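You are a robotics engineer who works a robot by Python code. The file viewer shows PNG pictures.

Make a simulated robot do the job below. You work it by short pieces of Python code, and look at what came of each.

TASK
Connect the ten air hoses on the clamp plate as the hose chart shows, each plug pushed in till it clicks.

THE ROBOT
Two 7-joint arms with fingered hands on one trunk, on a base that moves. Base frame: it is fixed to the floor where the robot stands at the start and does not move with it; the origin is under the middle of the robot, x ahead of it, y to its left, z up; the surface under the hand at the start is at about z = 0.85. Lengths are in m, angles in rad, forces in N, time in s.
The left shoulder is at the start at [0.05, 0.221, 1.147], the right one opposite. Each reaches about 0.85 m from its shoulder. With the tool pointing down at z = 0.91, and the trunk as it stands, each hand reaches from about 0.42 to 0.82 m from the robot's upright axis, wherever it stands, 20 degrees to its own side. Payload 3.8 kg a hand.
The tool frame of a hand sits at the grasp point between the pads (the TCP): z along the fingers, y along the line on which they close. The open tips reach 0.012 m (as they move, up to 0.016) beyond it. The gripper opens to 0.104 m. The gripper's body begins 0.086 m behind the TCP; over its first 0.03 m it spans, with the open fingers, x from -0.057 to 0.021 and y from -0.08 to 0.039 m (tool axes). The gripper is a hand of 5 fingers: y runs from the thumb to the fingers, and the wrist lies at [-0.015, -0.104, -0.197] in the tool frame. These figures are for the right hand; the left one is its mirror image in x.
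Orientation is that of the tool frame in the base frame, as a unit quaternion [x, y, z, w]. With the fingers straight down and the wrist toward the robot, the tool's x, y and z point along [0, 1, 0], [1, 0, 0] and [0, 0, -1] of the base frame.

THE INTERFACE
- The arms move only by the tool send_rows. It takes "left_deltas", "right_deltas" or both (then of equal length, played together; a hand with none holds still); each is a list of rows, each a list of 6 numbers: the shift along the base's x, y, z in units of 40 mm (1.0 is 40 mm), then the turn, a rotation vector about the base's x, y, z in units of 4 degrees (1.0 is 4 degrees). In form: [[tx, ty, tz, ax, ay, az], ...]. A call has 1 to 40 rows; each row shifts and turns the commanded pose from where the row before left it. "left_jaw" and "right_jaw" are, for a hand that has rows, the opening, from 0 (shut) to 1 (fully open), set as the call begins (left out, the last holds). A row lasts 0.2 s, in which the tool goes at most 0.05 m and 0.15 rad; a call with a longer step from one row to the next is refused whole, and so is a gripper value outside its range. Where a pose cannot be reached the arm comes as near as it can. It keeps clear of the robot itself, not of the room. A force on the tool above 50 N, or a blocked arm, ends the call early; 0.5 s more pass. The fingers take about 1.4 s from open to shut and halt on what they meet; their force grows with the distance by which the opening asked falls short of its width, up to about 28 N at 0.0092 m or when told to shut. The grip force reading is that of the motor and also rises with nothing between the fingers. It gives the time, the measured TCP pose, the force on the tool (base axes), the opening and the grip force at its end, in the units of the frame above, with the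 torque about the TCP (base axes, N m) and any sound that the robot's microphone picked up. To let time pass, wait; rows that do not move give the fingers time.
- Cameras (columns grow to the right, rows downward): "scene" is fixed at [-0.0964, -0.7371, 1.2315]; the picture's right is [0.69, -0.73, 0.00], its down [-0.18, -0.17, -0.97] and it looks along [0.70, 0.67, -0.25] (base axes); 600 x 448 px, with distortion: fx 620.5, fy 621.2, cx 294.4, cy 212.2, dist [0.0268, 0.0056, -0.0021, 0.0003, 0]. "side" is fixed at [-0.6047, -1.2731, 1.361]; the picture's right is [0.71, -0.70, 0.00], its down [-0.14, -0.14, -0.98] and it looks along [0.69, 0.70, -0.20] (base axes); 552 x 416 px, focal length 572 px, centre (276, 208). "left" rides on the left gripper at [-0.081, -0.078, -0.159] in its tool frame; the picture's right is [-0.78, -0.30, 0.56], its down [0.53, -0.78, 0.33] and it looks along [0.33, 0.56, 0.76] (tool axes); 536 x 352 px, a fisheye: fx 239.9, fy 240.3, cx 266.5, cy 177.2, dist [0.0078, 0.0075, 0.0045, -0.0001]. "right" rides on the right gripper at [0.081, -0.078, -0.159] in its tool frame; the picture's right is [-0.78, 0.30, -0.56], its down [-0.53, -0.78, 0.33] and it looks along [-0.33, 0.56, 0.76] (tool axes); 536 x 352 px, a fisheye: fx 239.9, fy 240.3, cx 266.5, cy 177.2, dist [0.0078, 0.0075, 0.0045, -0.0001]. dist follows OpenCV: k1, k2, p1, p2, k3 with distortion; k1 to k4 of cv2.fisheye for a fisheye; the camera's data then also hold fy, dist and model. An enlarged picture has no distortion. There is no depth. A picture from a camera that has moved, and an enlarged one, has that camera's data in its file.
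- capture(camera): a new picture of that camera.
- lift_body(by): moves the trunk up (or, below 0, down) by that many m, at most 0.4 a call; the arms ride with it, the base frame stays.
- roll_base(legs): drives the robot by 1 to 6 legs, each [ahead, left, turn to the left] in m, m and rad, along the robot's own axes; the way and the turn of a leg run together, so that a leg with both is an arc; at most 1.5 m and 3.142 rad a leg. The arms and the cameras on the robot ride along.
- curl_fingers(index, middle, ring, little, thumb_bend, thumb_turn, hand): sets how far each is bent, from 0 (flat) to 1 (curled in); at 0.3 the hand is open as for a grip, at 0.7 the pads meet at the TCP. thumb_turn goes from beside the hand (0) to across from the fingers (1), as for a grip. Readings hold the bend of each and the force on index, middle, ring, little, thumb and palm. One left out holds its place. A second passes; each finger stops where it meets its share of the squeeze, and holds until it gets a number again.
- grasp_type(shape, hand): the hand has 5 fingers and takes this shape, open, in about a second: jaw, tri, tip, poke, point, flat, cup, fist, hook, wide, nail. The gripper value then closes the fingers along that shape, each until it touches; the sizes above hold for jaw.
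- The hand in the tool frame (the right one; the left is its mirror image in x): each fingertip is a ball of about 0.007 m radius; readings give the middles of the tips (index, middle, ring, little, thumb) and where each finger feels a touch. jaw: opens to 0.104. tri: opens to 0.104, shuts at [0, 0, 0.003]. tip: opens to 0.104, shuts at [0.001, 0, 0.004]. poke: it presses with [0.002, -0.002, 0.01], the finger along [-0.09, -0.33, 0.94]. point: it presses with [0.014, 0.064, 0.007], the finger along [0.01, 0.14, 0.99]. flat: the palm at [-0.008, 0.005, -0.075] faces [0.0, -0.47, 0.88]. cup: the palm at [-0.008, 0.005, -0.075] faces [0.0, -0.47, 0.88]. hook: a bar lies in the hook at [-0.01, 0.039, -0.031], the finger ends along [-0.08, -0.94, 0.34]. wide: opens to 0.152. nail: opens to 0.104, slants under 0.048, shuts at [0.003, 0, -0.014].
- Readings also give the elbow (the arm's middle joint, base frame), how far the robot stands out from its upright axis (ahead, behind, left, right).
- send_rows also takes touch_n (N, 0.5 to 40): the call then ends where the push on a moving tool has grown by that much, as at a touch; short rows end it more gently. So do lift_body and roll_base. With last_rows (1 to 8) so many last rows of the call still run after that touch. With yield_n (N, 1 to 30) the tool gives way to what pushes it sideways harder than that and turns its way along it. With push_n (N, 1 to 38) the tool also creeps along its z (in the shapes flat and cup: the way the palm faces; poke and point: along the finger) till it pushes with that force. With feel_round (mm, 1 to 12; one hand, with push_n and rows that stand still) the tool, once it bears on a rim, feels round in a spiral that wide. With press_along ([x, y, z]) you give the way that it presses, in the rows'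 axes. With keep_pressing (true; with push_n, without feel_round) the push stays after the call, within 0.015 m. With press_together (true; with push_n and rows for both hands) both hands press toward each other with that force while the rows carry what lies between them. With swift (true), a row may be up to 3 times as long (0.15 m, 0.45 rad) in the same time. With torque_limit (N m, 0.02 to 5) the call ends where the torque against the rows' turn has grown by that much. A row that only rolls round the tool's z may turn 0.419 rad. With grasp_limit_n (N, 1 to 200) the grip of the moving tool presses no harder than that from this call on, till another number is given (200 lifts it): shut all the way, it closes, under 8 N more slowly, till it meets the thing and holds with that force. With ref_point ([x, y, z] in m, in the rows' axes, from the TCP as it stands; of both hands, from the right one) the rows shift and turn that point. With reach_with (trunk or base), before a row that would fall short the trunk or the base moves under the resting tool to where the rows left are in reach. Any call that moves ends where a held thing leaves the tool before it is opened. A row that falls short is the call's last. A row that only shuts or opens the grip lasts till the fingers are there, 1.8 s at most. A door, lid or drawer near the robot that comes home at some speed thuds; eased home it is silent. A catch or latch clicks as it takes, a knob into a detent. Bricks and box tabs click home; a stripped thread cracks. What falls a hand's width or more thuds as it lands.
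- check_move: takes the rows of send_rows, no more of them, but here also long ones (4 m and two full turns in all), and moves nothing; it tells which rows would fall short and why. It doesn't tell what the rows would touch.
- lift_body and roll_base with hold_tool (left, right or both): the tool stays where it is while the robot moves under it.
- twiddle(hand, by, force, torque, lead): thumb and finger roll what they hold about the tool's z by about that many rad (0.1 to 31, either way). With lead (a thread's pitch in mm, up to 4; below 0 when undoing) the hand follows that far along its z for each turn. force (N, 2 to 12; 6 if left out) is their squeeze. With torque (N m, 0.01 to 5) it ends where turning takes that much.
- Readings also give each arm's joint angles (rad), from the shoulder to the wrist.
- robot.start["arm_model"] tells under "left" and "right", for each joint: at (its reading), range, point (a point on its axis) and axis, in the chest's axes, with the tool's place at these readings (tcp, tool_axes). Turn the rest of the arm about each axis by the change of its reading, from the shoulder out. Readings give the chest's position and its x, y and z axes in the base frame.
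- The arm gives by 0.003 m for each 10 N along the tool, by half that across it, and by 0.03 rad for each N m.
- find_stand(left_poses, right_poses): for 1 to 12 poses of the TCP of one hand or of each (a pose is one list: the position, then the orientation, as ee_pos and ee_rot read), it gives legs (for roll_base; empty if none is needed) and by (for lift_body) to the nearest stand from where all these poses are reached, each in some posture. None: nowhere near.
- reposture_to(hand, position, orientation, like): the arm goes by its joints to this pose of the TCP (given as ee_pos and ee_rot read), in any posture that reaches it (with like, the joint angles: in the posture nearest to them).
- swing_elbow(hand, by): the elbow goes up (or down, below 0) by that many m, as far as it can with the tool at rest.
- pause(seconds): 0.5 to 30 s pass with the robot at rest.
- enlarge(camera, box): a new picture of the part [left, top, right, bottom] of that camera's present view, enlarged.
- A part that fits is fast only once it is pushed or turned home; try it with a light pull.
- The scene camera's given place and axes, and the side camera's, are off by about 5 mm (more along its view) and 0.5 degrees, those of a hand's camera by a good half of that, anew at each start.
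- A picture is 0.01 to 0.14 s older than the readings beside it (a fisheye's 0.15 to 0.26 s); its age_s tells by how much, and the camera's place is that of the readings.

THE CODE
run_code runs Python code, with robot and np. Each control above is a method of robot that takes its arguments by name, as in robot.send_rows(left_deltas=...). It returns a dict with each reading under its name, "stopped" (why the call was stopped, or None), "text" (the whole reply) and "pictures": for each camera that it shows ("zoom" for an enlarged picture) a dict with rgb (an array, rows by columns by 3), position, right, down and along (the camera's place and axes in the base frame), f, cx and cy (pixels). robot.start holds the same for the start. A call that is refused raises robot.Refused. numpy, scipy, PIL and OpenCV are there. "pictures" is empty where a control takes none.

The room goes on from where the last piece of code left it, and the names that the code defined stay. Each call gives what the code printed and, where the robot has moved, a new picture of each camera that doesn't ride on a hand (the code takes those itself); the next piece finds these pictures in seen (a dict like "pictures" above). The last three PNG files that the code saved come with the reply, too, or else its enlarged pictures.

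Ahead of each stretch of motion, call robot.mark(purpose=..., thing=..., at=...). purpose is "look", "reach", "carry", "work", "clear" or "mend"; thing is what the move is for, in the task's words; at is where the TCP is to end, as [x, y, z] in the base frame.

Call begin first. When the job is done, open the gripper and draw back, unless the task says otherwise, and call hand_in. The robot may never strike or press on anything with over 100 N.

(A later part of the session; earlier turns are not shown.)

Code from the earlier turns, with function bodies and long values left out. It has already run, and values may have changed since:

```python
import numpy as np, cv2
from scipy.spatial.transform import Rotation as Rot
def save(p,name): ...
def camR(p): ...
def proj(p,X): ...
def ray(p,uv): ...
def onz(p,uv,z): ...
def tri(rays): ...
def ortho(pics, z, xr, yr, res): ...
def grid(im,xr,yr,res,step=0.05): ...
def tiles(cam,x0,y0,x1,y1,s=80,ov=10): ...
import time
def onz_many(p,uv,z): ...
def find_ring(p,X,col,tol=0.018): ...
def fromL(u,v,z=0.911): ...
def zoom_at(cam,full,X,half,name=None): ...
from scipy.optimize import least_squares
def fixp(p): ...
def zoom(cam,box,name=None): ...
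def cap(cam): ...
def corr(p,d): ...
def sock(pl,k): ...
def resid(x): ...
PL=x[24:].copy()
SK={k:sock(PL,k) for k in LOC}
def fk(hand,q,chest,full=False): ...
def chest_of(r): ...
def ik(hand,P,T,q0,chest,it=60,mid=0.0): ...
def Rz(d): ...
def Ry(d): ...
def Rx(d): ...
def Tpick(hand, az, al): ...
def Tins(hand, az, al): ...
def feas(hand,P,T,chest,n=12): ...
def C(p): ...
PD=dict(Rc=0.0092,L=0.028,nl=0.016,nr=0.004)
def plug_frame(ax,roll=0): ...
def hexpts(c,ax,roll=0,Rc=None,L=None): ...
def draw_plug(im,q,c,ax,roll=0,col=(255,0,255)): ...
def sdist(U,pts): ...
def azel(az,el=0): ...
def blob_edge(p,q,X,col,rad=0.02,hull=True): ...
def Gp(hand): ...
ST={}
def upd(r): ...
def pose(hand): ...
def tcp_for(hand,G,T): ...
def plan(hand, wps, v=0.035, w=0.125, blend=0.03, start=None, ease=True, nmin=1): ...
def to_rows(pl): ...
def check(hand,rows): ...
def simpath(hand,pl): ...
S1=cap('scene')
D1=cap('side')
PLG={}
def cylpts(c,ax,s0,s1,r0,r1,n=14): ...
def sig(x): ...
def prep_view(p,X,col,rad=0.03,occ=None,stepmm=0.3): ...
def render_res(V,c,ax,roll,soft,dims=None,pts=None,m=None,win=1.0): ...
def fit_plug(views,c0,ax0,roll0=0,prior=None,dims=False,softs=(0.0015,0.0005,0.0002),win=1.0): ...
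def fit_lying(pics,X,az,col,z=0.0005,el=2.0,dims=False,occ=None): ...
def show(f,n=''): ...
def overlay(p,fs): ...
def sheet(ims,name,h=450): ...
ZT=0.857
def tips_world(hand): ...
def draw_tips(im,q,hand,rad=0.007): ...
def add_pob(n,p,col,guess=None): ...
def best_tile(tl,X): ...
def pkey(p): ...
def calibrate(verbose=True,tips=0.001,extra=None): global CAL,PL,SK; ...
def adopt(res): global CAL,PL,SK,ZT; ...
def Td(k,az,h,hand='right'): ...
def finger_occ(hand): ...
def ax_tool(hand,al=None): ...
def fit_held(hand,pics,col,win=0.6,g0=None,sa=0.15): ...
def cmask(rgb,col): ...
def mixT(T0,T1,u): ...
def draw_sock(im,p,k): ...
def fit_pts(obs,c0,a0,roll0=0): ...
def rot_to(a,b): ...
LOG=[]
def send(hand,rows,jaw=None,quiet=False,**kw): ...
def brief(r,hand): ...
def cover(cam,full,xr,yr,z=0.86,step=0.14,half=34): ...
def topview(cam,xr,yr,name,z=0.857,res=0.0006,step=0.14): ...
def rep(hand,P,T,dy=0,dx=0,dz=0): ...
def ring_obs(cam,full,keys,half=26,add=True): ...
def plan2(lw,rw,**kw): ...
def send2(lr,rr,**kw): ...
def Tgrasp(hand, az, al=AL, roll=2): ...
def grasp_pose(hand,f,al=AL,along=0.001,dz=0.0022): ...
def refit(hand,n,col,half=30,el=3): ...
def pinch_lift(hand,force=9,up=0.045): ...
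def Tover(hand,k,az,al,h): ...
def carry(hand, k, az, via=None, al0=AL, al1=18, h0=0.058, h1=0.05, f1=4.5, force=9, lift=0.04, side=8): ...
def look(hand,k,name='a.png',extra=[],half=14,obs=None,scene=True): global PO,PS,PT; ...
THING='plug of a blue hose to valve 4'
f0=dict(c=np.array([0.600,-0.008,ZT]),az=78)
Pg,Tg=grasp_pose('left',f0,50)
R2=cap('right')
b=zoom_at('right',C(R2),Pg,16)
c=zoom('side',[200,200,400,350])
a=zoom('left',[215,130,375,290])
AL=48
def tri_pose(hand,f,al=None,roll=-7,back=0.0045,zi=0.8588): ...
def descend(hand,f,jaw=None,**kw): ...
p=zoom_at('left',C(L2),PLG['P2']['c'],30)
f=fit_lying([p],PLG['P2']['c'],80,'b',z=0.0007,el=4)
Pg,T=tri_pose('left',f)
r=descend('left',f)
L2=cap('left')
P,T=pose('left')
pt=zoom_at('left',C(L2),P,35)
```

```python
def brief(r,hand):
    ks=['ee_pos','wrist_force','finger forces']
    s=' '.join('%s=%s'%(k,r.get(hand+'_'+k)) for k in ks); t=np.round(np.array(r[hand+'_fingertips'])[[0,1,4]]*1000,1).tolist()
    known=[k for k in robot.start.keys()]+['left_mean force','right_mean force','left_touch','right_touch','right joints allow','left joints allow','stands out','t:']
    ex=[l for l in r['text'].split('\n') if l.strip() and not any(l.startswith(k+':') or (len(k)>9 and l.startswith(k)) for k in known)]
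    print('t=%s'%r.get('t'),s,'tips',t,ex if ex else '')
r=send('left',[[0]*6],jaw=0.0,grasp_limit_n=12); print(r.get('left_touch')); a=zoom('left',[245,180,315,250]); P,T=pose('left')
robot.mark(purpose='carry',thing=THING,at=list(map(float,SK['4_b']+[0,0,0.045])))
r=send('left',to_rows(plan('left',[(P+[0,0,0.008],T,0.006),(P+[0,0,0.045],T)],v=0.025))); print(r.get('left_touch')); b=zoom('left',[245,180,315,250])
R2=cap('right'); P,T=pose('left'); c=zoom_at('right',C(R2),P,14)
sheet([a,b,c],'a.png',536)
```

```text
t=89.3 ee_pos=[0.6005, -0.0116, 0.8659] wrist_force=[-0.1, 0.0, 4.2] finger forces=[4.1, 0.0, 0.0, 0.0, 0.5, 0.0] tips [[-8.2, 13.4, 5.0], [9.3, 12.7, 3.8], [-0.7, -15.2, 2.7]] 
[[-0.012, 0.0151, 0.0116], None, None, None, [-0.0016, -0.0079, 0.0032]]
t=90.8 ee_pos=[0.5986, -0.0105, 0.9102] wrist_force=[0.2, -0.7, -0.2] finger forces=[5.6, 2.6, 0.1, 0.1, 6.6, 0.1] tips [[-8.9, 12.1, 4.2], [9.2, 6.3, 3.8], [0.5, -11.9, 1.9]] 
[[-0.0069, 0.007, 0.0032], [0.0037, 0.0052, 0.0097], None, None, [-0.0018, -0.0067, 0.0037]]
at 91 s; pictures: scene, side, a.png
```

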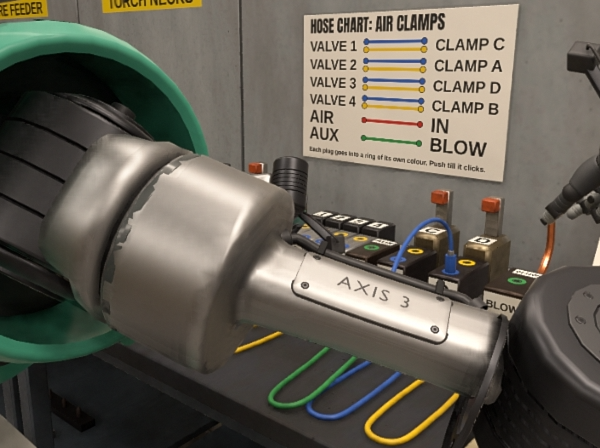

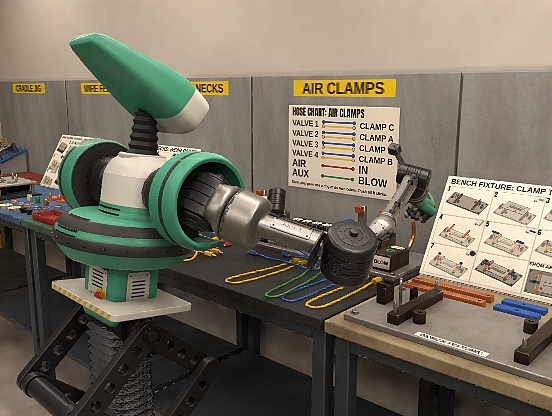

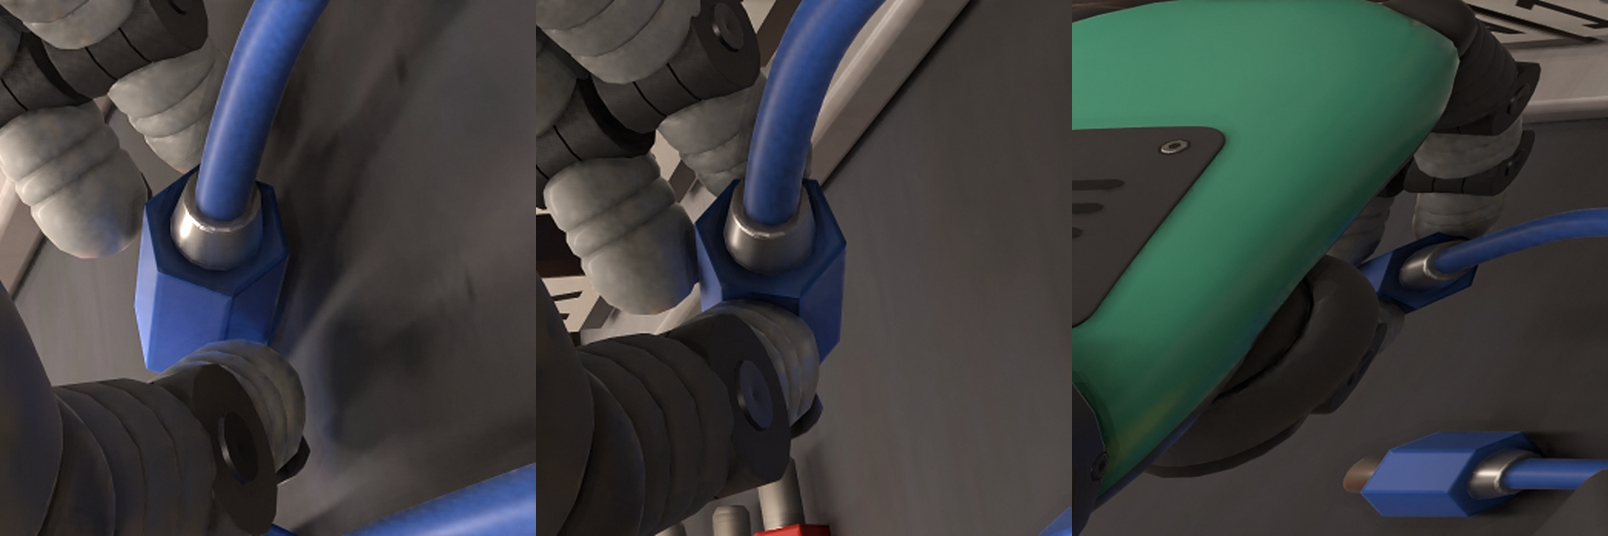

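```python
lib7=r'''
from scipy import ndimage as ndi
NO=12
def edge_view(p,col,q=None):
    q=C(p) if q is None else q
    g=cv2.GaussianBlur(np.log(p['rgb'].astype(np.float32)+25),(0,0),1.2)
    gx=cv2.Sobel(g,cv2.CV_32F,1,0)/8; gy=cv2.Sobel(g,cv2.CV_32F,0,1)/8; k=(gx*gx+gy*gy).argmax(2)[...,None]
    gx=np.take_along_axis(gx,k,2)[...,0]; gy=np.take_along_axis(gy,k,2)[...,0]
    E=cv2.Canny((gx*4000).astype(np.int16),(gy*4000).astype(np.int16),35,70,L2gradient=True)>0
    ori=np.arctan2(gy,gx)%np.pi; near=cv2.dilate(cmask(p['rgb'],col),np.ones((5,5),np.uint8))>0
    D=np.zeros((2,NO)+E.shape,np.float32)
    for i in range(NO):
        d=np.abs((ori-i*np.pi/NO+np.pi/2)%np.pi-np.pi/2)<np.pi/NO*1.1
        for j,m in enumerate((near,True)): D[j,i]=cv2.distanceTransform((~(E&d&m)).astype(np.uint8),cv2.DIST_L2,3)
    return dict(q=q,D=D,R=camR(q),o=np.array(q['position']),mask=cmask(p['rgb'],col))
def model_pts():
    Rc,L=PD['Rc']-0.0001,PD['L']/2; P=[]; Tn=[]; N1=[]; N2=[]; K=[]; W=[]
    an=np.arange(6)*np.pi/3; cr=np.c_[0*an,np.cos(an),np.sin(an)]; fn=np.c_[0*an,np.cos(an+np.pi/6),np.sin(an+np.pi/6)]; ex=np.array([1.,0,0])
    for i in range(6):
        for s in np.linspace(-0.88,0.88,9): P.append(cr[i]*Rc+ex*L*s); Tn.append(ex); N1.append(fn[i]); N2.append(fn[i-1]); K.append(0); W.append(1)
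        for e in(-1,1):
            for s in(0.15,0.38,0.62,0.85):
                P.append((cr[i]*(1-s)+cr[(i+1)%6]*s)*Rc+ex*L*e); Tn.append(cr[(i+1)%6]-cr[i]); N1.append(fn[i]); N2.append(ex*e); K.append(0); W.append(1)
    return [np.array(a,float) for a in(P,Tn,N1,N2,K,W)]
MP=model_pts(); FER=(0.0052,0.0042,0.007)
def frames(X,a0):
    _,u,v=plug_frame(a0); A=a0+X[:,3:4]*u+X[:,4:5]*v; A/=np.linalg.norm(A,axis=1)[:,None]
    U=u-A*(A@u)[:,None]; U/=np.linalg.norm(U,axis=1)[:,None]; V=np.cross(A,U); c,s=np.cos(X[:,5:6]),np.sin(X[:,5:6])
    return np.stack([A,c*U+s*V,-s*U+c*V],1)      # rows: axis, u, v
def view_pts(V,Cn,F):
    P,Tn,N1,N2,K,W=MP; n=len(Cn)
    ol=np.einsum('nij,nj->ni',F,V['o']-Cn); d=ol[:,None,:]-P[None]
    vis=((d*N1).sum(2)>0)|((d*N2).sum(2)>0)
    Pl=np.broadcast_to(P,(n,)+P.shape); Tl=np.broadcast_to(Tn,(n,)+P.shape)
    ph=np.arctan2(ol[:,2],ol[:,1])[:,None]; eP=[]; eT=[]; L=PD['L']/2
    def circ(s,r,offs): a=ph+np.array(offs)[None]; eP.append(np.stack([0*a+s,r*np.cos(a),r*np.sin(a)],2)); eT.append(np.stack([0*a,-np.sin(a),np.cos(a)],2))
    def line(ss,rr):
        for sg in(1,-1):
            a=ph+sg*np.pi/2+0*np.array(ss)[None]; eP.append(np.stack([0*a+np.array(ss),np.array(rr)*np.cos(a),np.array(rr)*np.sin(a)],2)); eT.append(np.stack([0*a+1,0*a,0*a],2))
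    circ(-L,FER[0],np.linspace(-1.4,1.4,7)); circ(-L-FER[2],0.003,np.linspace(-1.3,1.3,4))
    line(L+np.array([0.003,0.006,0.009,0.012]),[PD['nr']]*4); circ(L+PD['nl']-0.0005,PD['nr']-0.0005,np.linspace(-1.0,1.0,4))
    eP=np.concatenate(eP,1); eT=np.concatenate(eT,1); ev=np.ones(eP.shape[:2],bool)
    Pl=np.concatenate([Pl,eP],1); Tl=np.concatenate([Tl,eT],1); vis=np.concatenate([vis,ev],1); KK=np.r_[K,np.ones(eP.shape[1])].astype(int)
    M=F@V['R'].T; c=Pl@M+((Cn-V['o'])@V['R'].T)[:,None]; t=Tl@M; q=V['q']
    x=c[...,0]/c[...,2]; y=c[...,1]/c[...,2]
    return q['f']*x+q['cx'],q['f']*y+q['cy'],np.arctan2(t[...,0]-x*t[...,2],-(t[...,1]-y*t[...,2])),vis,KK,q['f']/c[...,2]
def edge_score(V,Cn,F,tol):
    u,v,o,vis,K,sc=view_pts(V,Cn,F); h,w=V['D'].shape[2:]
    ui=np.round(u).astype(int); vi=np.round(v).astype(int); ok=vis&(ui>=0)&(ui<w)&(vi>=0)&(vi<h)
    d=V['D'][K[None],np.round(o/np.pi*NO).astype(int)%NO,np.clip(vi,0,h-1),np.clip(ui,0,w-1)]
    return (ok*np.exp(-0.5*(d/np.maximum(tol*sc,1.0))**2)).sum(1)
def fit_edges(views,c0,a0,sc=0.003,sa=0.25,roll=None,prior=None,n=1500,its=9,seed=0,starts=3):
    rng=np.random.default_rng(seed); a0=np.asarray(a0,float)/np.linalg.norm(a0); sd0=np.array([sc,sc,sc,sa,sa,0.3])
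    def ev(X,tol):
        F=frames(X,a0); Cn=c0+X[:,:3]; s=sum(edge_score(V,Cn,F,tol) for V in views)-0.5*((X[:,:5]/sd0[:5])**2).sum(1)
        return s-(prior(Cn,F) if prior else 0)
    outs=[]
    for st_ in range(starts):
        mu=np.zeros(6); mu[5]=st_*np.pi/3/starts if roll is None else roll; Cv=np.diag(sd0**2)
        if roll is None: Cv[5,5]=0.2**2
        for it in range(its):
            tol=max(0.0011*0.72**it,0.00022); X=rng.multivariate_normal(mu,Cv,n if it<4 else n//3); X[0]=mu; s=ev(X,tol); k=np.argsort(-s)[:max(len(X)//25,24)]
            mu=X[k].mean(0); Cv=1.25*np.cov(X[k].T)+np.diag((sd0*0.012)**2)
        outs.append((ev(mu[None],0.00022)[0],mu,Cv))
    outs.sort(key=lambda o:-o[0]); s,mu,Cv=outs[0]; F=frames(mu[None],a0)[0]; _,u,v=plug_frame(F[0]); a=F[0]
    f=dict(c=c0+mu[:3],ax=a,roll=np.arctan2(F[1]@v,F[1]@u),score=s,cost=-s,dims=[],az=np.degrees(np.arctan2(a[1],a[0])),el=np.degrees(np.arcsin(a[2])))
    f['tip']=f['c']+0.027*a; f['alts']=[(round(float(o[0]),1),np.round((c0+o[1][:3]+0.027*frames(o[1][None],a0)[0,0]-f['tip'])*1000,1).tolist()) for o in outs]
    return f
def touch_prior(hand,shift=0):
    P,T=pose(hand); tc=ST.get(hand+'_touch') or []; pts=[P+shift+T@np.array(t) for t in tc if t is not None]
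    def pr(Cn,F):
        c=0
        for X in pts:
            l=np.einsum('nij,nj->ni',F,X-Cn); r=np.hypot(l[:,1],l[:,2])
            c=c+np.minimum(0.5*((r-0.0072)/0.0012)**2,8)+np.minimum(0.5*(np.maximum(np.abs(l[:,0])-0.013,0)/0.0015)**2,8)
        return c
    return pr
def held_report(hand,f,shift=0):
    P,T=pose(hand); f['ct']=T.T@(f['c']-P-shift); f['at']=T.T@f['ax']; s=1 if hand=='right' else -1
    print('held: centre',np.round(f['ct']*1000,1),'tilt %.1f side %.1f'%(np.degrees(np.arctan2(-s*f['at'][0],f['at'][2])),np.degrees(np.arcsin(f['at'][1]))),'alts',f['alts'])
'''
open('lib7.py','w').write(lib7); exec(lib7)
t=time.time(); P,T=pose('left'); V=[edge_view(b,'b')]; a0=T@ax_tool('left',32); c0=P+T@np.array([-0.003,0,0.004])+0.006*a0
fh=fit_edges(V,c0,a0,prior=touch_prior('left')); held_report('left',fh); print(time.time()-t)
b2=zoom('left',[245,180,315,250])
sheet([overlay(b,fh),overlay(c,fh),overlay(b2,fh)],'a.png',536)
```

```text
held: centre [-5.8  1.7 12.8] tilt 27.0 side 21.0 alts [(46.7, [0.0, 0.0, 0.0]), (43.7, [-0.2, -0.3, 0.1]), (32.1, [-1.9, 0.2, 1.6])]
0.8548479080200195
at 91 s; pictures: a.png
```

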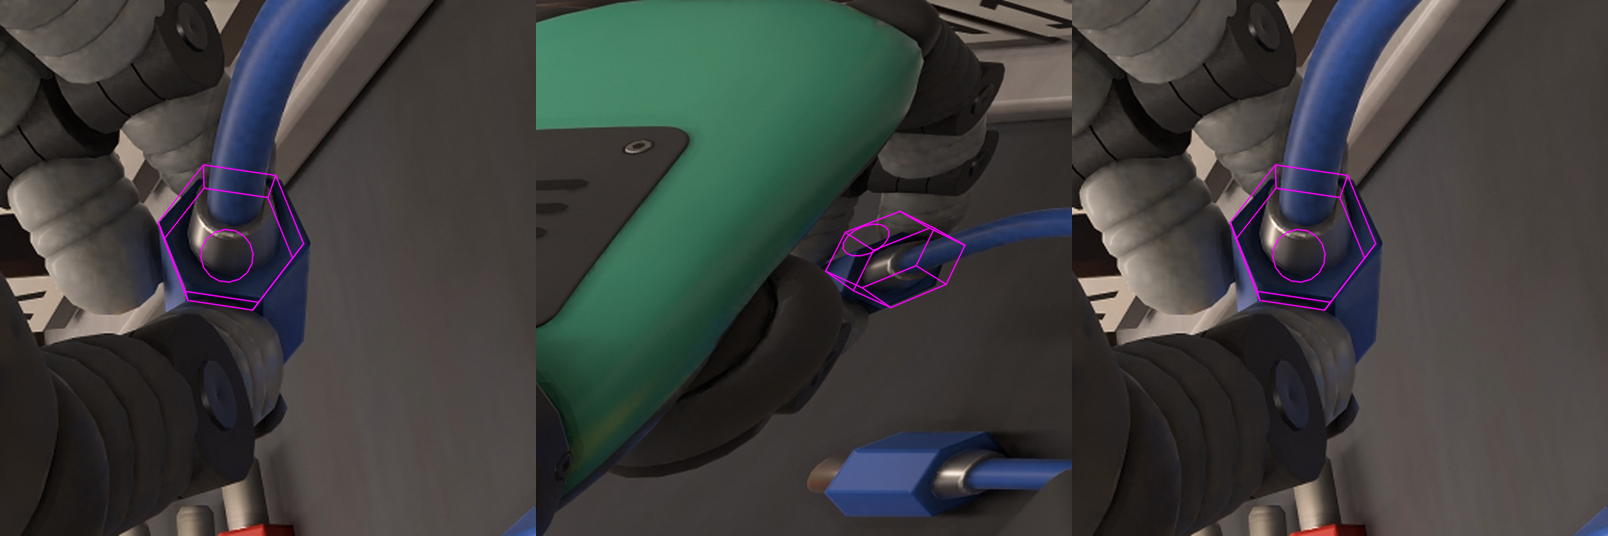

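```python
lib8=r'''
_ev=edge_view
def edge_view(p,col,q=None,X=None):
    V=_ev(p,col,q); m=cv2.erode(V['mask'],np.ones((3,3),np.uint8)); V['cp']=None
    if X is not None:
        sc=V['q']['f']/((X-V['o'])@V['R'][2]); u=proj(V['q'],X); n,lab=cv2.connectedComponents(V['mask'])
        yy,xx=np.nonzero(m); stp=max(1,int(round(sc*0.0012))); k=(yy%stp==0)&(xx%stp==0); yy,xx=yy[k],xx[k]
        dr=np.c_[(xx-V['q']['cx'])/V['q']['f'],(yy-V['q']['cy'])/V['q']['f'],np.ones(len(xx))]@V['R']; dr/=np.linalg.norm(dr,axis=1)[:,None]
        k=np.linalg.norm(np.cross(X-V['o'],dr),axis=1)<0.019
        # leave out pixels that lie on a ring of this colour
        G=V['o']+dr*((PL[2]-V['o'][2])/np.minimum(dr[:,2],-1e-3))[:,None]
        for kk,S in SK.items():
            if kk[-1]==col: k&=np.linalg.norm(G-S,axis=1)>0.0138
        dr=dr[k]; V['cw']=0.25
        if len(dr)>110: V['cw']*=len(dr)/110; dr=dr[np.random.default_rng(0).choice(len(dr),110,replace=False)]
        if len(dr): V['cp']=dr
    return V
def mask_cost(V,Cn,F,tol):
    if V['cp'] is None: return 0
    d=V['cp']; A=F[:,0]; w=Cn-V['o']; b=A@d.T; wd=w@d.T; wa=(w*A).sum(1)[:,None]; ww=(w*w).sum(1)[:,None]
    s0=(wd*b-wa)/np.maximum(1-b*b,1e-4)
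    def dist(s): return np.sqrt(np.maximum(ww+2*s*wa+s*s-(wd+s*b)**2,0))
    o1=dist(np.clip(s0,-0.0125,0.0125))-0.0082; s=np.clip(s0,-0.06,-0.018); o2=dist(s)-(0.0032+0.3*(-s-0.018))
    return V['cw']*np.clip(np.minimum(o1,o2)/(2*tol+0.0004),0,1).sum(1)
def edge_score(V,Cn,F,tol):
    u,v,o,vis,K,sc=view_pts(V,Cn,F); h,w=V['D'].shape[2:]
    ui=np.round(u).astype(int); vi=np.round(v).astype(int); ok=vis&(ui>=0)&(ui<w)&(vi>=0)&(vi<h)
    d=V['D'][K[None],np.round(o/np.pi*NO).astype(int)%NO,np.clip(vi,0,h-1),np.clip(ui,0,w-1)]
    r=Cn-V['o']; r/=np.linalg.norm(r,axis=1)[:,None]; sn=np.linalg.norm(np.cross(F[:,0],r),axis=1)[:,None]
    lng=np.zeros(u.shape[1],bool); n0=len(MP[0]); lng[:n0]=MP[1][:,0]==1; lng[n0+11:n0+19]=True
    frt=np.zeros(u.shape[1],bool); frt[:n0]=(MP[1][:,0]!=1)&(MP[0][:,0]>0); frt[n0+11:]=True
    wt=np.where(lng[None],np.minimum(1,1.6*sn),1)*np.where(frt[None],np.clip(sn*5-0.4,0,1),1)
    return (ok*wt*(np.exp(-0.5*(d/np.maximum(tol*sc,1.0))**2)-0.12)).sum(1)-mask_cost(V,Cn,F,tol)
'''
open('lib8.py','w').write(lib8); exec(lib8)
t=time.time(); V=[edge_view(b,'b',X=c0)]
fh=fit_edges(V,c0,a0,prior=touch_prior('left')); held_report('left',fh); print(time.time()-t)
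sheet([overlay(b,fh),overlay(c,fh),((V[0]['D'][0].min(0)==0)*255).astype(np.uint8)[...,None].repeat(3,2)],'a.png',536)
```

```text
held: centre [-3.1 -2.6 15.3] tilt 32.9 side -5.2 alts [(13.2, [0.0, 0.0, 0.0]), (11.9, [0.3, -0.2, 0.1]), (9.4, [7.6, 0.5, 7.5])]
1.5308475494384766
at 91 s; pictures: a.png
```

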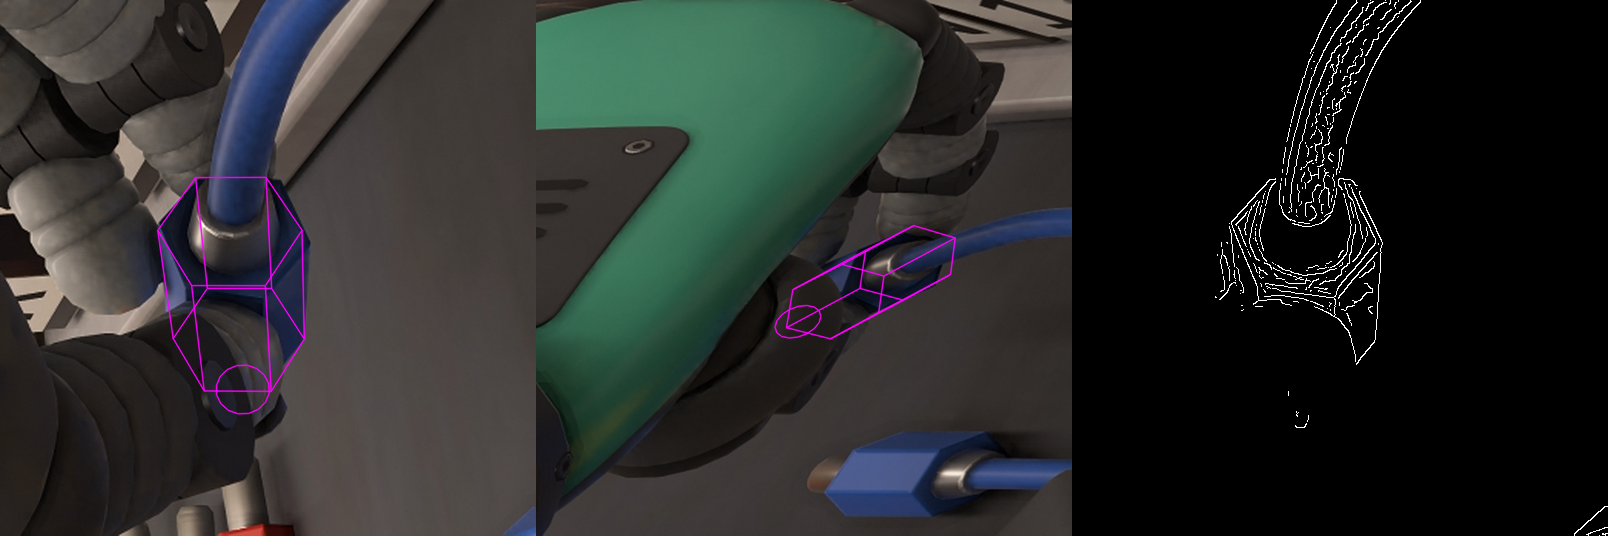

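```python
def fit_corners(p,rear,front=(),extra=(),c0=None,a0=None,prior=None):
    # rear: consecutive corners of the rear face (None where hidden); front: (index, pixel)
    best=None
    for sgn in(1,-1):
        for ro in np.arange(6)*np.pi/3:
            obs=[(p,6+(sgn*i)%6,uv) for i,uv in enumerate(rear) if uv is not None]+[(p,(sgn*i)%6,uv) for i,uv in front]+list(extra)
            f=fit_pts(obs,c0,a0,ro)
            if np.linalg.norm(f['c']-c0)<0.04 and (best is None or f['cost']<best['cost']): best=f
    best['tip']=best['c']+0.027*best['ax']; best['alts']=round(best['cost'],2); return best
fm=fit_corners(b,[(199,178),(283,181),(310,243),(264,297),(187,293),(158,228)],[(2,(305,340))],c0=c0,a0=a0); held_report('left',fm); print(np.round(fm['res'],2))
def sc_of(f,V,tol=0.00022):
    F=np.array(plug_frame(f['ax'],f['roll']))[None]; return edge_score(V,f['c'][None],F,tol),mask_cost(V,f['c'][None],F,tol),touch_prior('left')(f['c'][None],F)
print(sc_of(fm,V[0]),sc_of(fh,V[0]))
sheet([overlay(b,fm),overlay(c,fm)],'a.png',536)
```

```text
held: centre [-7.1 -6.6  7.2] tilt 32.9 side -0.7 alts 0.89
[ 0.45 -0.4  -0.63 -0.   -0.05 -0.03  0.12  0.31  0.08 -0.05 -0.    0.08
  0.04  0.09 -0.  ]
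(array([24.23831783]), array([1.00328137]), array([16.26311363])) (array([25.49972494]), array([1.08864056]), array([9.10463404]))
at 91 s; pictures: a.png
```

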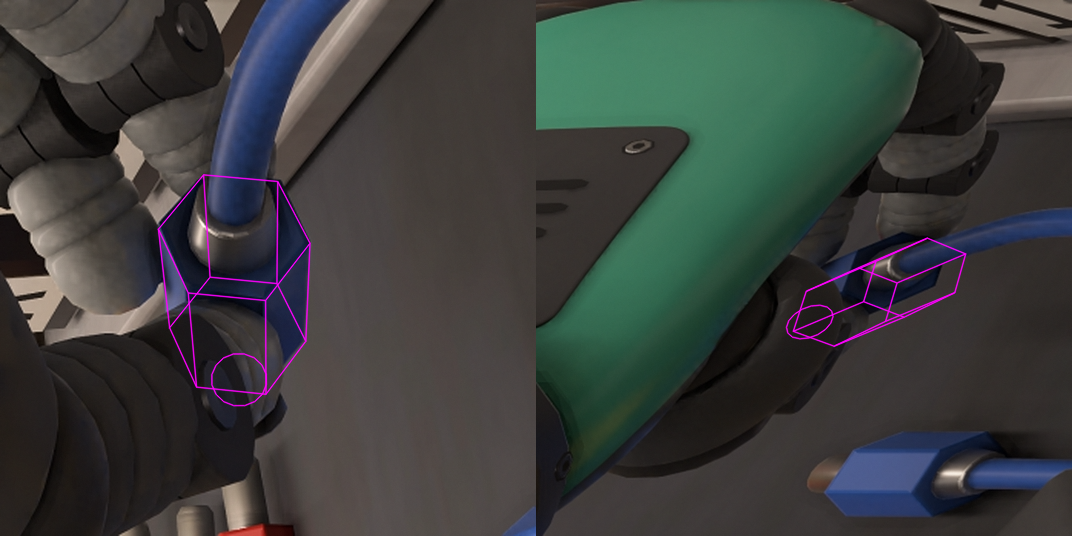

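```python
PD.update(Rc=0.0086); MP=model_pts(); ZT=0.8573
fm=fit_corners(b,[(199,178),(283,181),(310,243),(264,297),(187,293),(158,228)],[(2,(305,340))],c0=c0,a0=a0); held_report('left',fm)
print(sc_of(fm,V[0]))
def edge_view0(p,col,q=None):
    q=C(p) if q is None else q
    g=cv2.GaussianBlur(np.log(cv2.bilateralFilter(p['rgb'],7,14,3).astype(np.float32)+30),(0,0),1.3)
    gx=cv2.Sobel(g,cv2.CV_32F,1,0)/8; gy=cv2.Sobel(g,cv2.CV_32F,0,1)/8; k=(gx*gx+gy*gy).argmax(2)[...,None]
    gx=np.take_along_axis(gx,k,2)[...,0]; gy=np.take_along_axis(gy,k,2)[...,0]
    E=cv2.Canny((gx*4000).astype(np.int16),(gy*4000).astype(np.int16),70,110,L2gradient=True)>0
    ori=np.arctan2(gy,gx)%np.pi; mk=cmask(p['rgb'],col); near=cv2.dilate(mk,np.ones((5,5),np.uint8))>0
    D=np.zeros((2,NO)+E.shape,np.float32)
    for i in range(NO):
        d=np.abs((ori-i*np.pi/NO+np.pi/2)%np.pi-np.pi/2)<np.pi/NO*0.9
        for j,m in enumerate((near,True)): D[j,i]=cv2.distanceTransform((~(E&d&m)).astype(np.uint8),cv2.DIST_L2,3)
    return dict(q=q,D=D,R=camR(q),o=np.array(q['position']),mask=mk)
_ev=edge_view0
t=time.time(); V=[edge_view(b,'b',X=c0)]
fh=fit_edges(V,c0,a0,prior=touch_prior('left'),sc=0.004,its=13); held_report('left',fh); print(time.time()-t,sc_of(fm,V[0]),sc_of(fh,V[0]))
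sheet([overlay(b,fh),overlay(c,fh),overlay(c,fm),((V[0]['D'][0].min(0)==0)*255).astype(np.uint8)[...,None].repeat(3,2)],'a.png',450)
```

```text
held: centre [-3.8 -3.3 14.1] tilt 33.4 side -1.7 alts 0.9
(array([23.57145291]), array([1.32144978]), array([12.20512558]))
held: centre [-4.5 -3.8 12.4] tilt 34.6 side -1.9 alts [(15.8, [0.0, 0.0, 0.0]), (15.4, [0.0, 0.1, 0.0]), (-12.7, [0.9, 2.3, -1.4])]
1.406846046447754 (array([19.85953554]), array([1.32144978]), array([12.20512558])) (array([30.3603591]), array([1.23396785]), array([13.07200478]))
at 91 s; pictures: a.png
```

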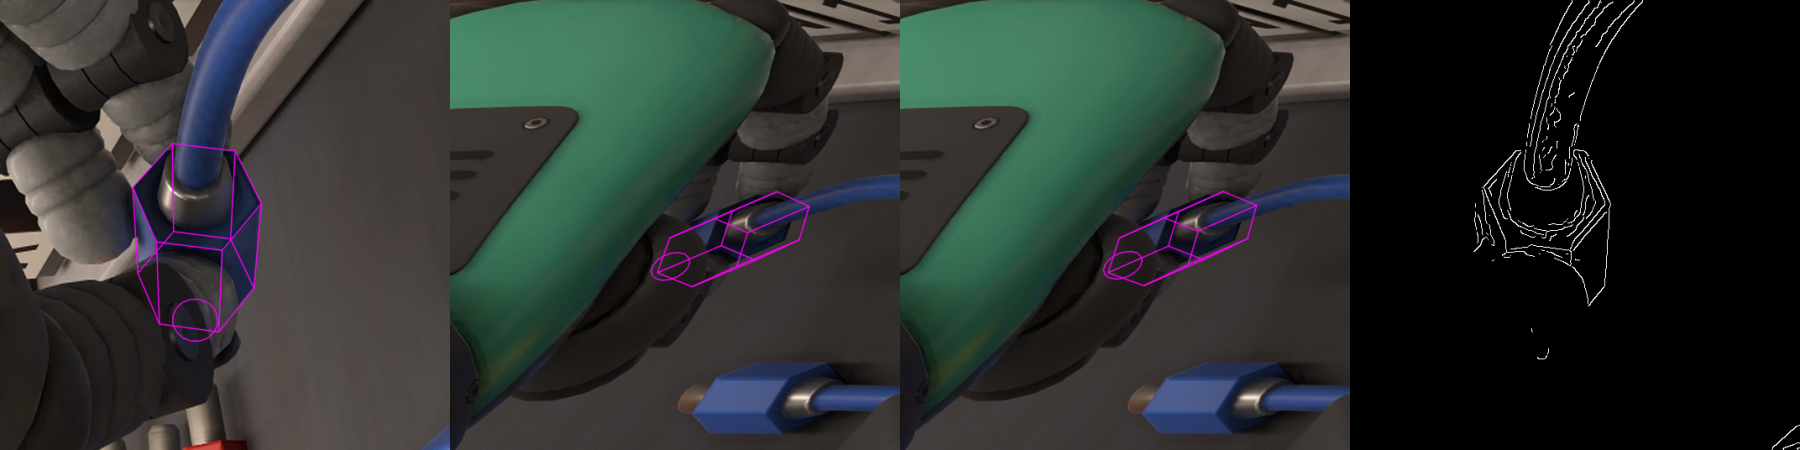

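```python
def T_for(hand,at,az):
    s=1 if hand=='right' else -1; al=np.degrees(np.arctan2(-s*at[0],at[2])); T=Tins(hand,az,al)
    return rot_to(T@at,np.array([0,0,-1.]))@T
def carry(hand,k,az,fh,via=None,h=0.016,over=0.02,dry=False,frac=0.9):
    P,T=pose(hand); Tt=T_for(hand,fh['at'],az); tipt=fh['ct']+0.027*fh['at']; Pt=SK[k]+[0,0,h]-Tt@tipt
    if via is None: via=[(0.35*Pt+0.65*P)*[1,1,0]+[0,0,Pt[2]+over-0.01]]
    via=[np.array(v) for v in via]+[Pt+[0,0,over]]
    L=np.cumsum([np.linalg.norm(b-a) for a,b in zip([P]+via[:-1],via)])
    wps=[(v,mixT(T,Tt,l/L[-1])) for v,l in zip(via,L)]+[(Pt,Tt,0.015)]
    pl=plan(hand,wps,v=0.03,w=0.125); rows=to_rows(pl)
    if dry:
        o=simpath(hand,pl); print(len(rows),'turn',np.round(np.degrees(Rot.from_matrix(Tt@T.T).as_rotvec())),np.round(o[-1][0],2),check(hand,rows).split('\n')[0])
        print('tip path',np.round([p_+t_@tipt for p_,t_ in pl[0]][::2],3).tolist()); return
    robot.mark(purpose='carry',thing=THING,at=list(map(float,Pt)))
    return send(hand,rows)
def ring_shift(p,q=None,keys=None):
    q=dict(C(p) if q is None else q); pts=[]; cen=[]
    for col in 'byrg':
        m=cmask(p['rgb'],col); cs,_=cv2.findContours(m,cv2.RETR_LIST,cv2.CHAIN_APPROX_NONE)
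        if not cs: continue
        U=np.concatenate([c[:,0,:] for c in cs]).astype(float); h,w=m.shape
        U=U[(U[:,0]>1)&(U[:,1]>1)&(U[:,0]<w-2)&(U[:,1]<h-2)]
        if not len(U): continue
        G=onz_many(q,U,PL[2])[:,:2]
        for k,S in SK.items():
            if k[-1]==col and (keys is None or k in keys):
                s=np.abs(np.linalg.norm(G-S[:2],axis=1)-0.0125)<0.005; pts.append(G[s]-S[:2])
    pts=np.concatenate(pts)
    if len(pts)<40: return np.zeros(3),0
    g=np.arange(-0.004,0.00401,0.0002); GX,GY=np.meshgrid(g,g); sub=pts[::max(1,len(pts)//500)]
    e=np.hypot(sub[:,0]-GX[...,None],sub[:,1]-GY[...,None])-0.0124; sc=np.exp(-0.5*(e/0.0003)**2).sum(2); i=np.unravel_index(sc.argmax(),sc.shape)
    s=least_squares(lambda x:(np.linalg.norm(pts-x,axis=1)-0.0124)/0.0002,[GX[i],GY[i]],loss='arctan',x_scale=1e-4)
    return np.r_[s.x,0],int((np.abs(s.fun)<2).sum())
def shifted(p,d): q=C(p); q['position']=q['position']-d; return q
def ov(p,q,f,k=None):
    im=draw_plug(p['rgb'].copy(),q,f['c'],f['ax'],f['roll'])
    if k:
        an=np.arange(40)*np.pi/20
        for rr in(0.0125,0.004):
            U=proj(q,SK[k]+rr*np.c_[np.cos(an),np.sin(an),0*an]); cv2.polylines(im,[np.round(U*16).astype(np.int32)],True,(0,255,0),1,cv2.LINE_AA,4)
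    return im
OWN={'left':[245,180,315,250],'right':[221,180,291,250]}; WIDE={'left':[225,140,365,280],'right':[171,140,311,280]}
def measure(hand,k,fh,use=('other','scene'),sc=0.003,sa=0.15,name='a.png',fit=None):
    global VW
    other='left' if hand=='right' else 'right'; col=k[-1]; P,T=pose(hand)
    po=zoom(hand,OWN[hand]); pw=zoom(hand,WIDE[hand]); d,n=ring_shift(pw); print('own shift',np.round(d*1000,1),n)
    c0=P-d+T@fh['ct']; a0=T@fh['at']; VW={'own':(po,shifted(po,d))}; X=(c0+SK[k])/2
    if 'other' in use:
        fo=C(cap(other)); hf=int(np.clip(240*0.05/np.linalg.norm(X-fo['position']),12,60))
        p=zoom_at(other,fo,X,hf); d2,n=ring_shift(p); print('other shift',np.round(d2*1000,1),n); VW['other']=(p,shifted(p,d2))
    for cn,fu,hf in(('scene',S1,37),('side',D1,34)):
        if cn in use:
            p=zoom_at(cn,C(fu),X,hf); VW[cn]=(p,C(p))
    V=[edge_view(p,col,q,c0) for n_,(p,q) in VW.items() if fit is None or n_ in fit]
    f=fit_edges(V,c0,a0,sc=sc,sa=sa,its=13,starts=4); held_report(hand,f,-d); f['d']=d
    print('tip - socket (mm)',np.round((f['tip']-SK[k])*1000,1),'lean (deg)',np.round(np.degrees(f['ax'][:2]),1))
    sheet([ov(p,q,f,k) for p,q in VW.values()],name,500); return f
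carry('left','4_b',-65,fh,dry=True)
```

```text
15 turn [-74. -21.   4.] [ 0.99  0.44 -0.65  1.6   0.47 -1.24  1.29] every row is in reach
tip path [[0.591, 0.017, 0.893], [0.602, 0.004, 0.907], [0.615, -0.012, 0.923], [0.63, -0.031, 0.937], [0.652, -0.056, 0.94], [0.674, -0.082, 0.943], [0.691, -0.1, 0.939], [0.692, -0.101, 0.927]]
at 91 s; pictures: scene, side
```

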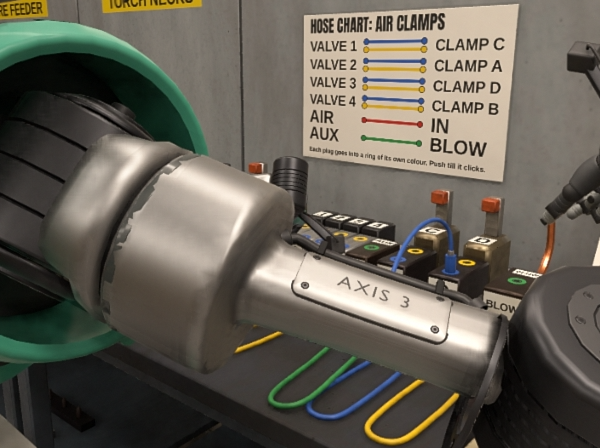

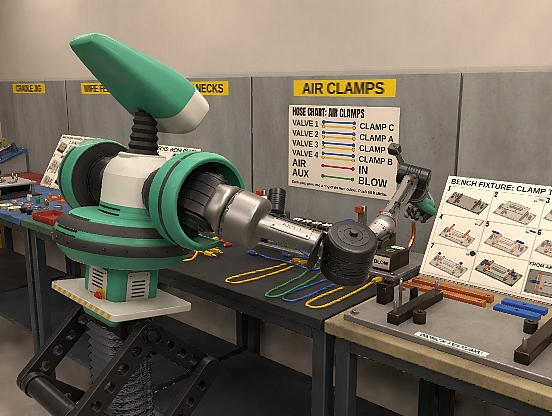

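```python
r=carry('left','4_b',-65,fh); print(r.get('left_touch'))
fh2=measure('left','4_b',fh)
sheet([p for p,q in VW.values()],'b.png',500)
```

```text
t=94.2 ee_pos=[0.6915, -0.0922, 0.9594] wrist_force=[-0.7, 0.5, -0.4] finger forces=[6.0, 1.7, 0.0, 0.0, 6.9, 0.0] tips [[-10.2, 10.9, 4.1], [9.2, 8.2, 3.1], [0.8, -12.4, 2.7]] 
[[-0.0086, 0.0073, 0.005], [0.0052, 0.005, 0.0112], None, None, [-0.0015, -0.0068, 0.0036]]
own shift [ 0.9 -1.1  0. ] 401
other shift [-1.1  0.3  0. ] 849
held: centre [-2.4 -1.4 11.9] tilt 34.8 side 9.5 alts [(65.1, [0.0, 0.0, 0.0]), (64.8, [0.0, -0.0, 0.0]), (64.7, [0.0, 0.0, 0.0]), (0.1, [0.0, 0.4, 0.1])]
tip - socket (mm) [ 6.3  4.2 13.4] lean (deg) [10.3  5. ]
at 95 s; pictures: scene, side, a.png, b.png
```

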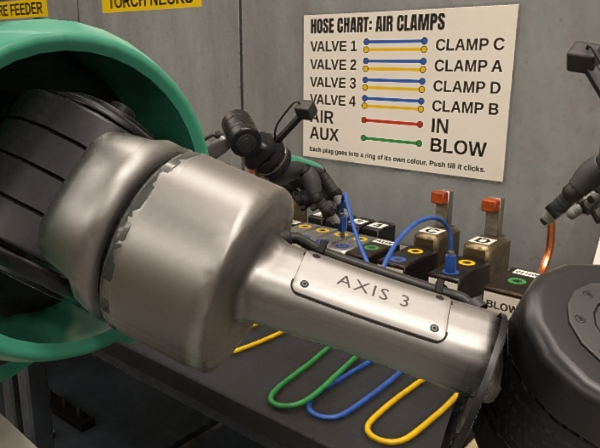

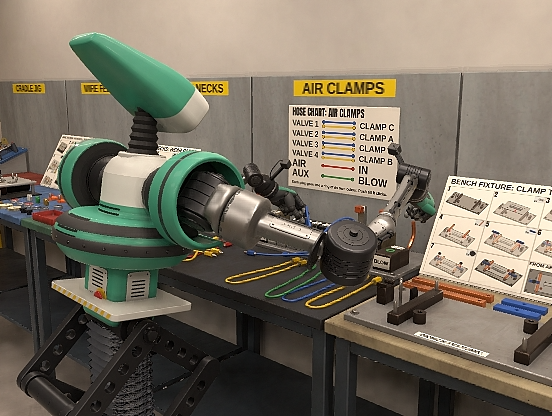

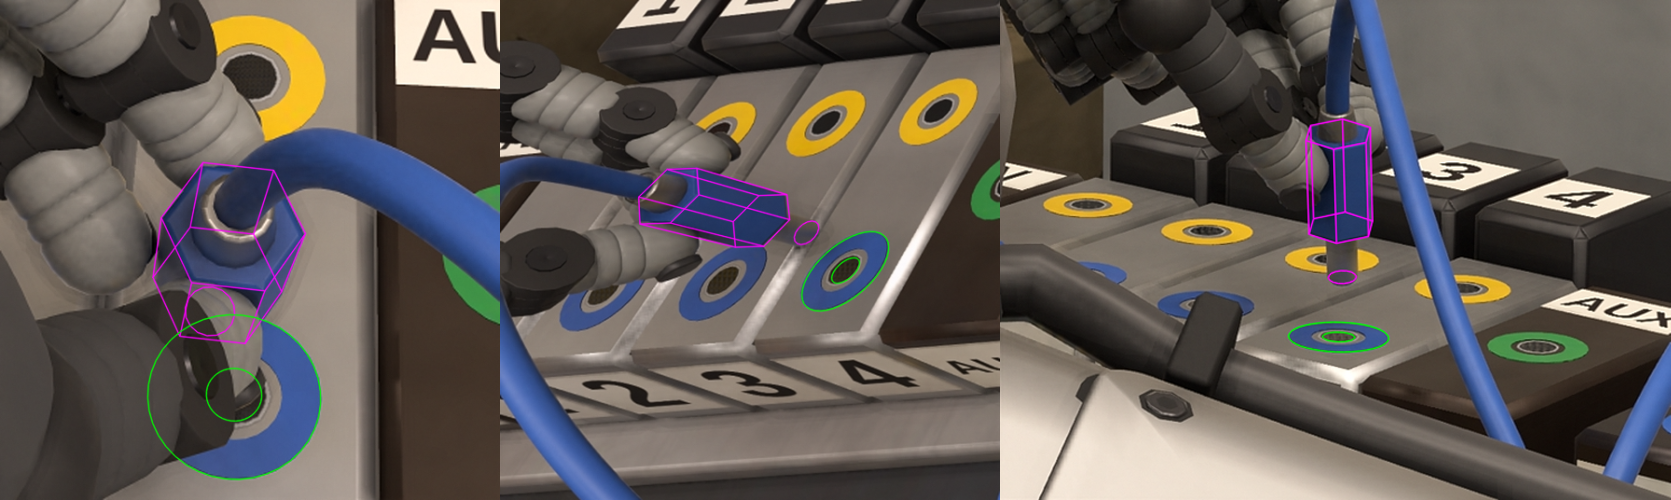

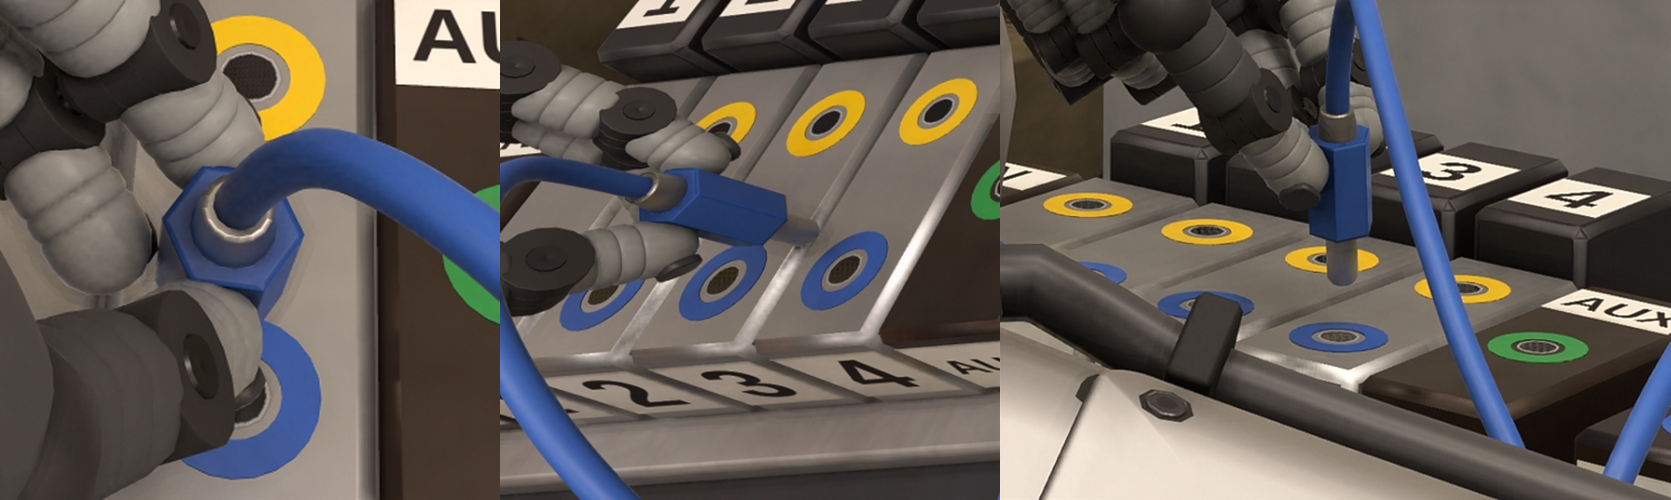

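```python
def align(hand,k,f,h=0.004,gain=1.0,thr=0.0):
    P,T=pose(hand); tipt=f['ct']+0.027*f['at']; Rr=rot_to(f['ax'],np.array([0,0,-1.])); rv=Rot.from_matrix(Rr).as_rotvec()
    if np.degrees(np.linalg.norm(rv))<thr: rv*=0
    T2=Rot.from_rotvec(rv*gain).as_matrix()@T; P2=P+(SK[k]+[0,0,h]-f['tip'])+T@tipt-T2@tipt
    return P2,T2
P2,T2=align('left','4_b',fh2,gain=1.05)
r=send('left',to_rows(plan('left',[(P2,T2)],w=0.08,v=0.012)))
fh3=measure('left','4_b',fh2,sc=0.002,sa=0.1)
```

```text
t=97.6 ee_pos=[0.6887, -0.0924, 0.9511] wrist_force=[0.0, 0.3, -0.3] finger forces=[6.4, 1.7, 0.0, 0.0, 7.0, 0.1] tips [[-7.7, 10.4, 4.8], [8.1, 7.9, 3.6], [0.3, -12.3, 2.5]] 
own shift [ 1.  -1.2  0. ] 501
other shift [-1.  -0.1  0. ] 741
held: centre [-2.8  0.9 12.8] tilt 38.0 side 10.2 alts [(100.7, [0.0, 0.0, 0.0]), (100.5, [-0.0, 0.0, 0.0]), (100.4, [-0.0, 0.0, 0.0]), (100.2, [0.0, 0.0, 0.0])]
tip - socket (mm) [-1.2  2.5  4.2] lean (deg) [-1.1  2.8]
at 98 s; pictures: scene, side, a.png
```

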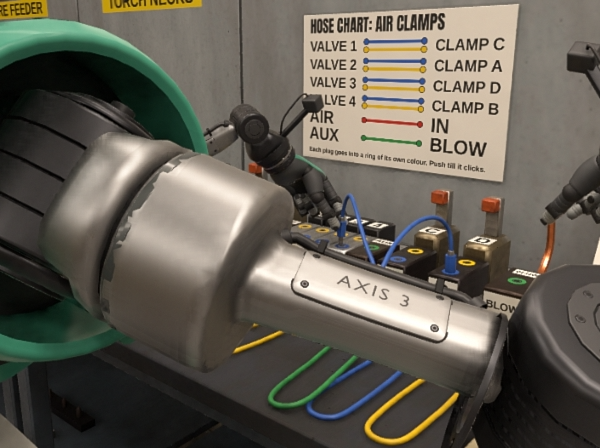

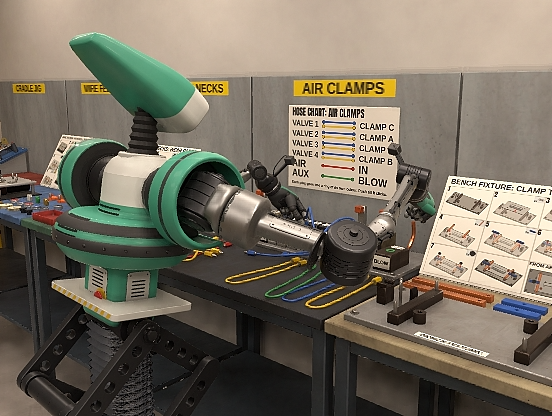

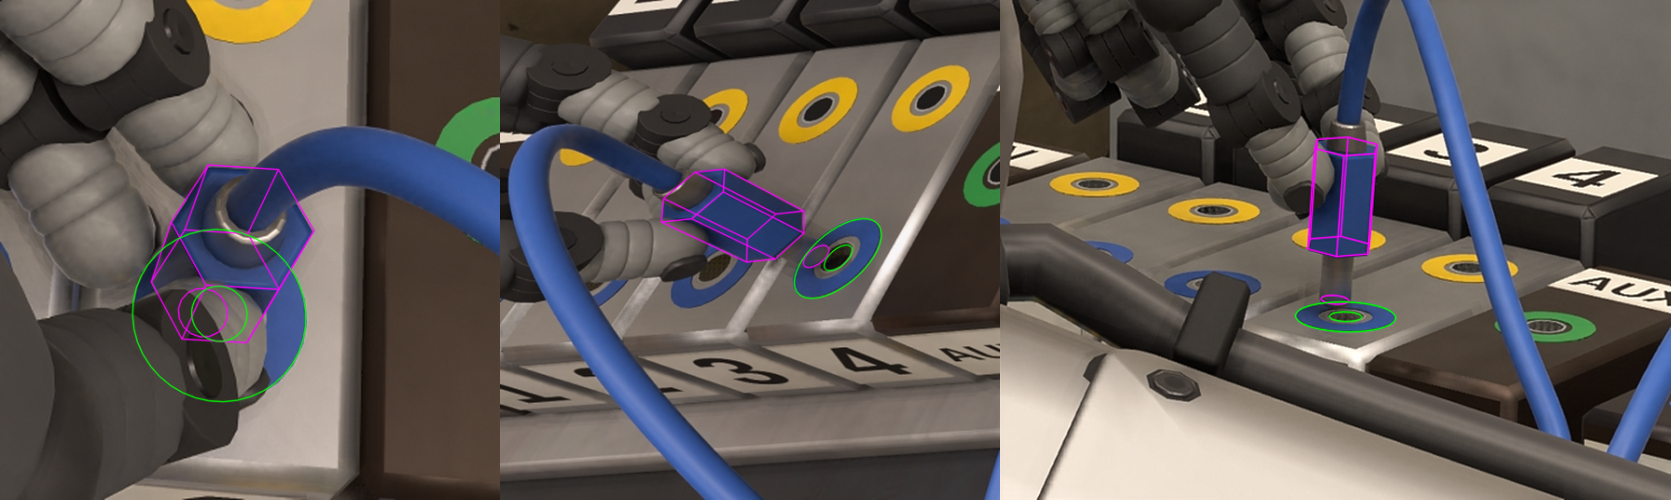

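```python
def insert(hand,k,f,depth=0.013,touch=8):
    P,T=pose(hand); h=max(0.0022,min(0.004,f['tip'][2]-SK[k][2]-0.001)); P2,T2=align(hand,k,f,h=h,thr=1.0)
    robot.mark(purpose='work',thing=THING,at=list(map(float,P2-[0,0,h+0.014])))
    rows=to_rows(plan(hand,[(P2,T2)],w=0.08,v=0.006,ease=False)); n=4
    rows+=[[0,0,-0.0015/0.04,0,0,0]]+[[0,0,-(h+depth-0.0015)/n/0.04,0,0,0]]*n
    return send(hand,rows,touch_n=touch)
fh3=measure('left','4_b',fh3,sc=0.0015,sa=0.07,name='b.png')
r=insert('left','4_b',fh3)
fh4=measure('left','4_b',fh3,sc=0.003,sa=0.12)
```

```text
own shift [ 1.  -1.2  0. ] 504
other shift [-1.  -0.1  0. ] 741
held: centre [-2.9  0.9 12.7] tilt 37.9 side 10.0 alts [(100.8, [0.0, 0.0, 0.0]), (100.5, [-0.1, -0.0, -0.0]), (100.4, [-0.0, 0.1, -0.1]), (100.3, [-0.0, 0.0, -0.0])]
tip - socket (mm) [-1.3  2.5  4.2] lean (deg) [-1.2  2.7]
t=99.3 ee_pos=[0.691, -0.0914, 0.9371] wrist_force=[-1.0, 1.1, 5.3] finger forces=[9.2, 2.8, 0.0, 0.0, 11.6, 0.1] tips [[-8.6, 11.7, 4.3], [8.6, 7.6, 4.3], [-1.0, -10.5, 2.3]] 
own shift [ 2.5 -0.9  0. ] 535
other shift [0.2 2.3 0. ] 856
held: centre [-4.6  0.2 12.5] tilt 38.6 side 10.3 alts [(105.0, [0.0, 0.0, 0.0]), (104.4, [0.0, 0.0, -0.0]), (104.3, [-0.0, -0.0, 0.0]), (104.2, [0.1, 0.1, -0.0])]
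tip - socket (mm) [ 0.3  0.3 -7.9] lean (deg) [-0.   0.3]
at 99 s; pictures: scene, side, b.png, a.png
```

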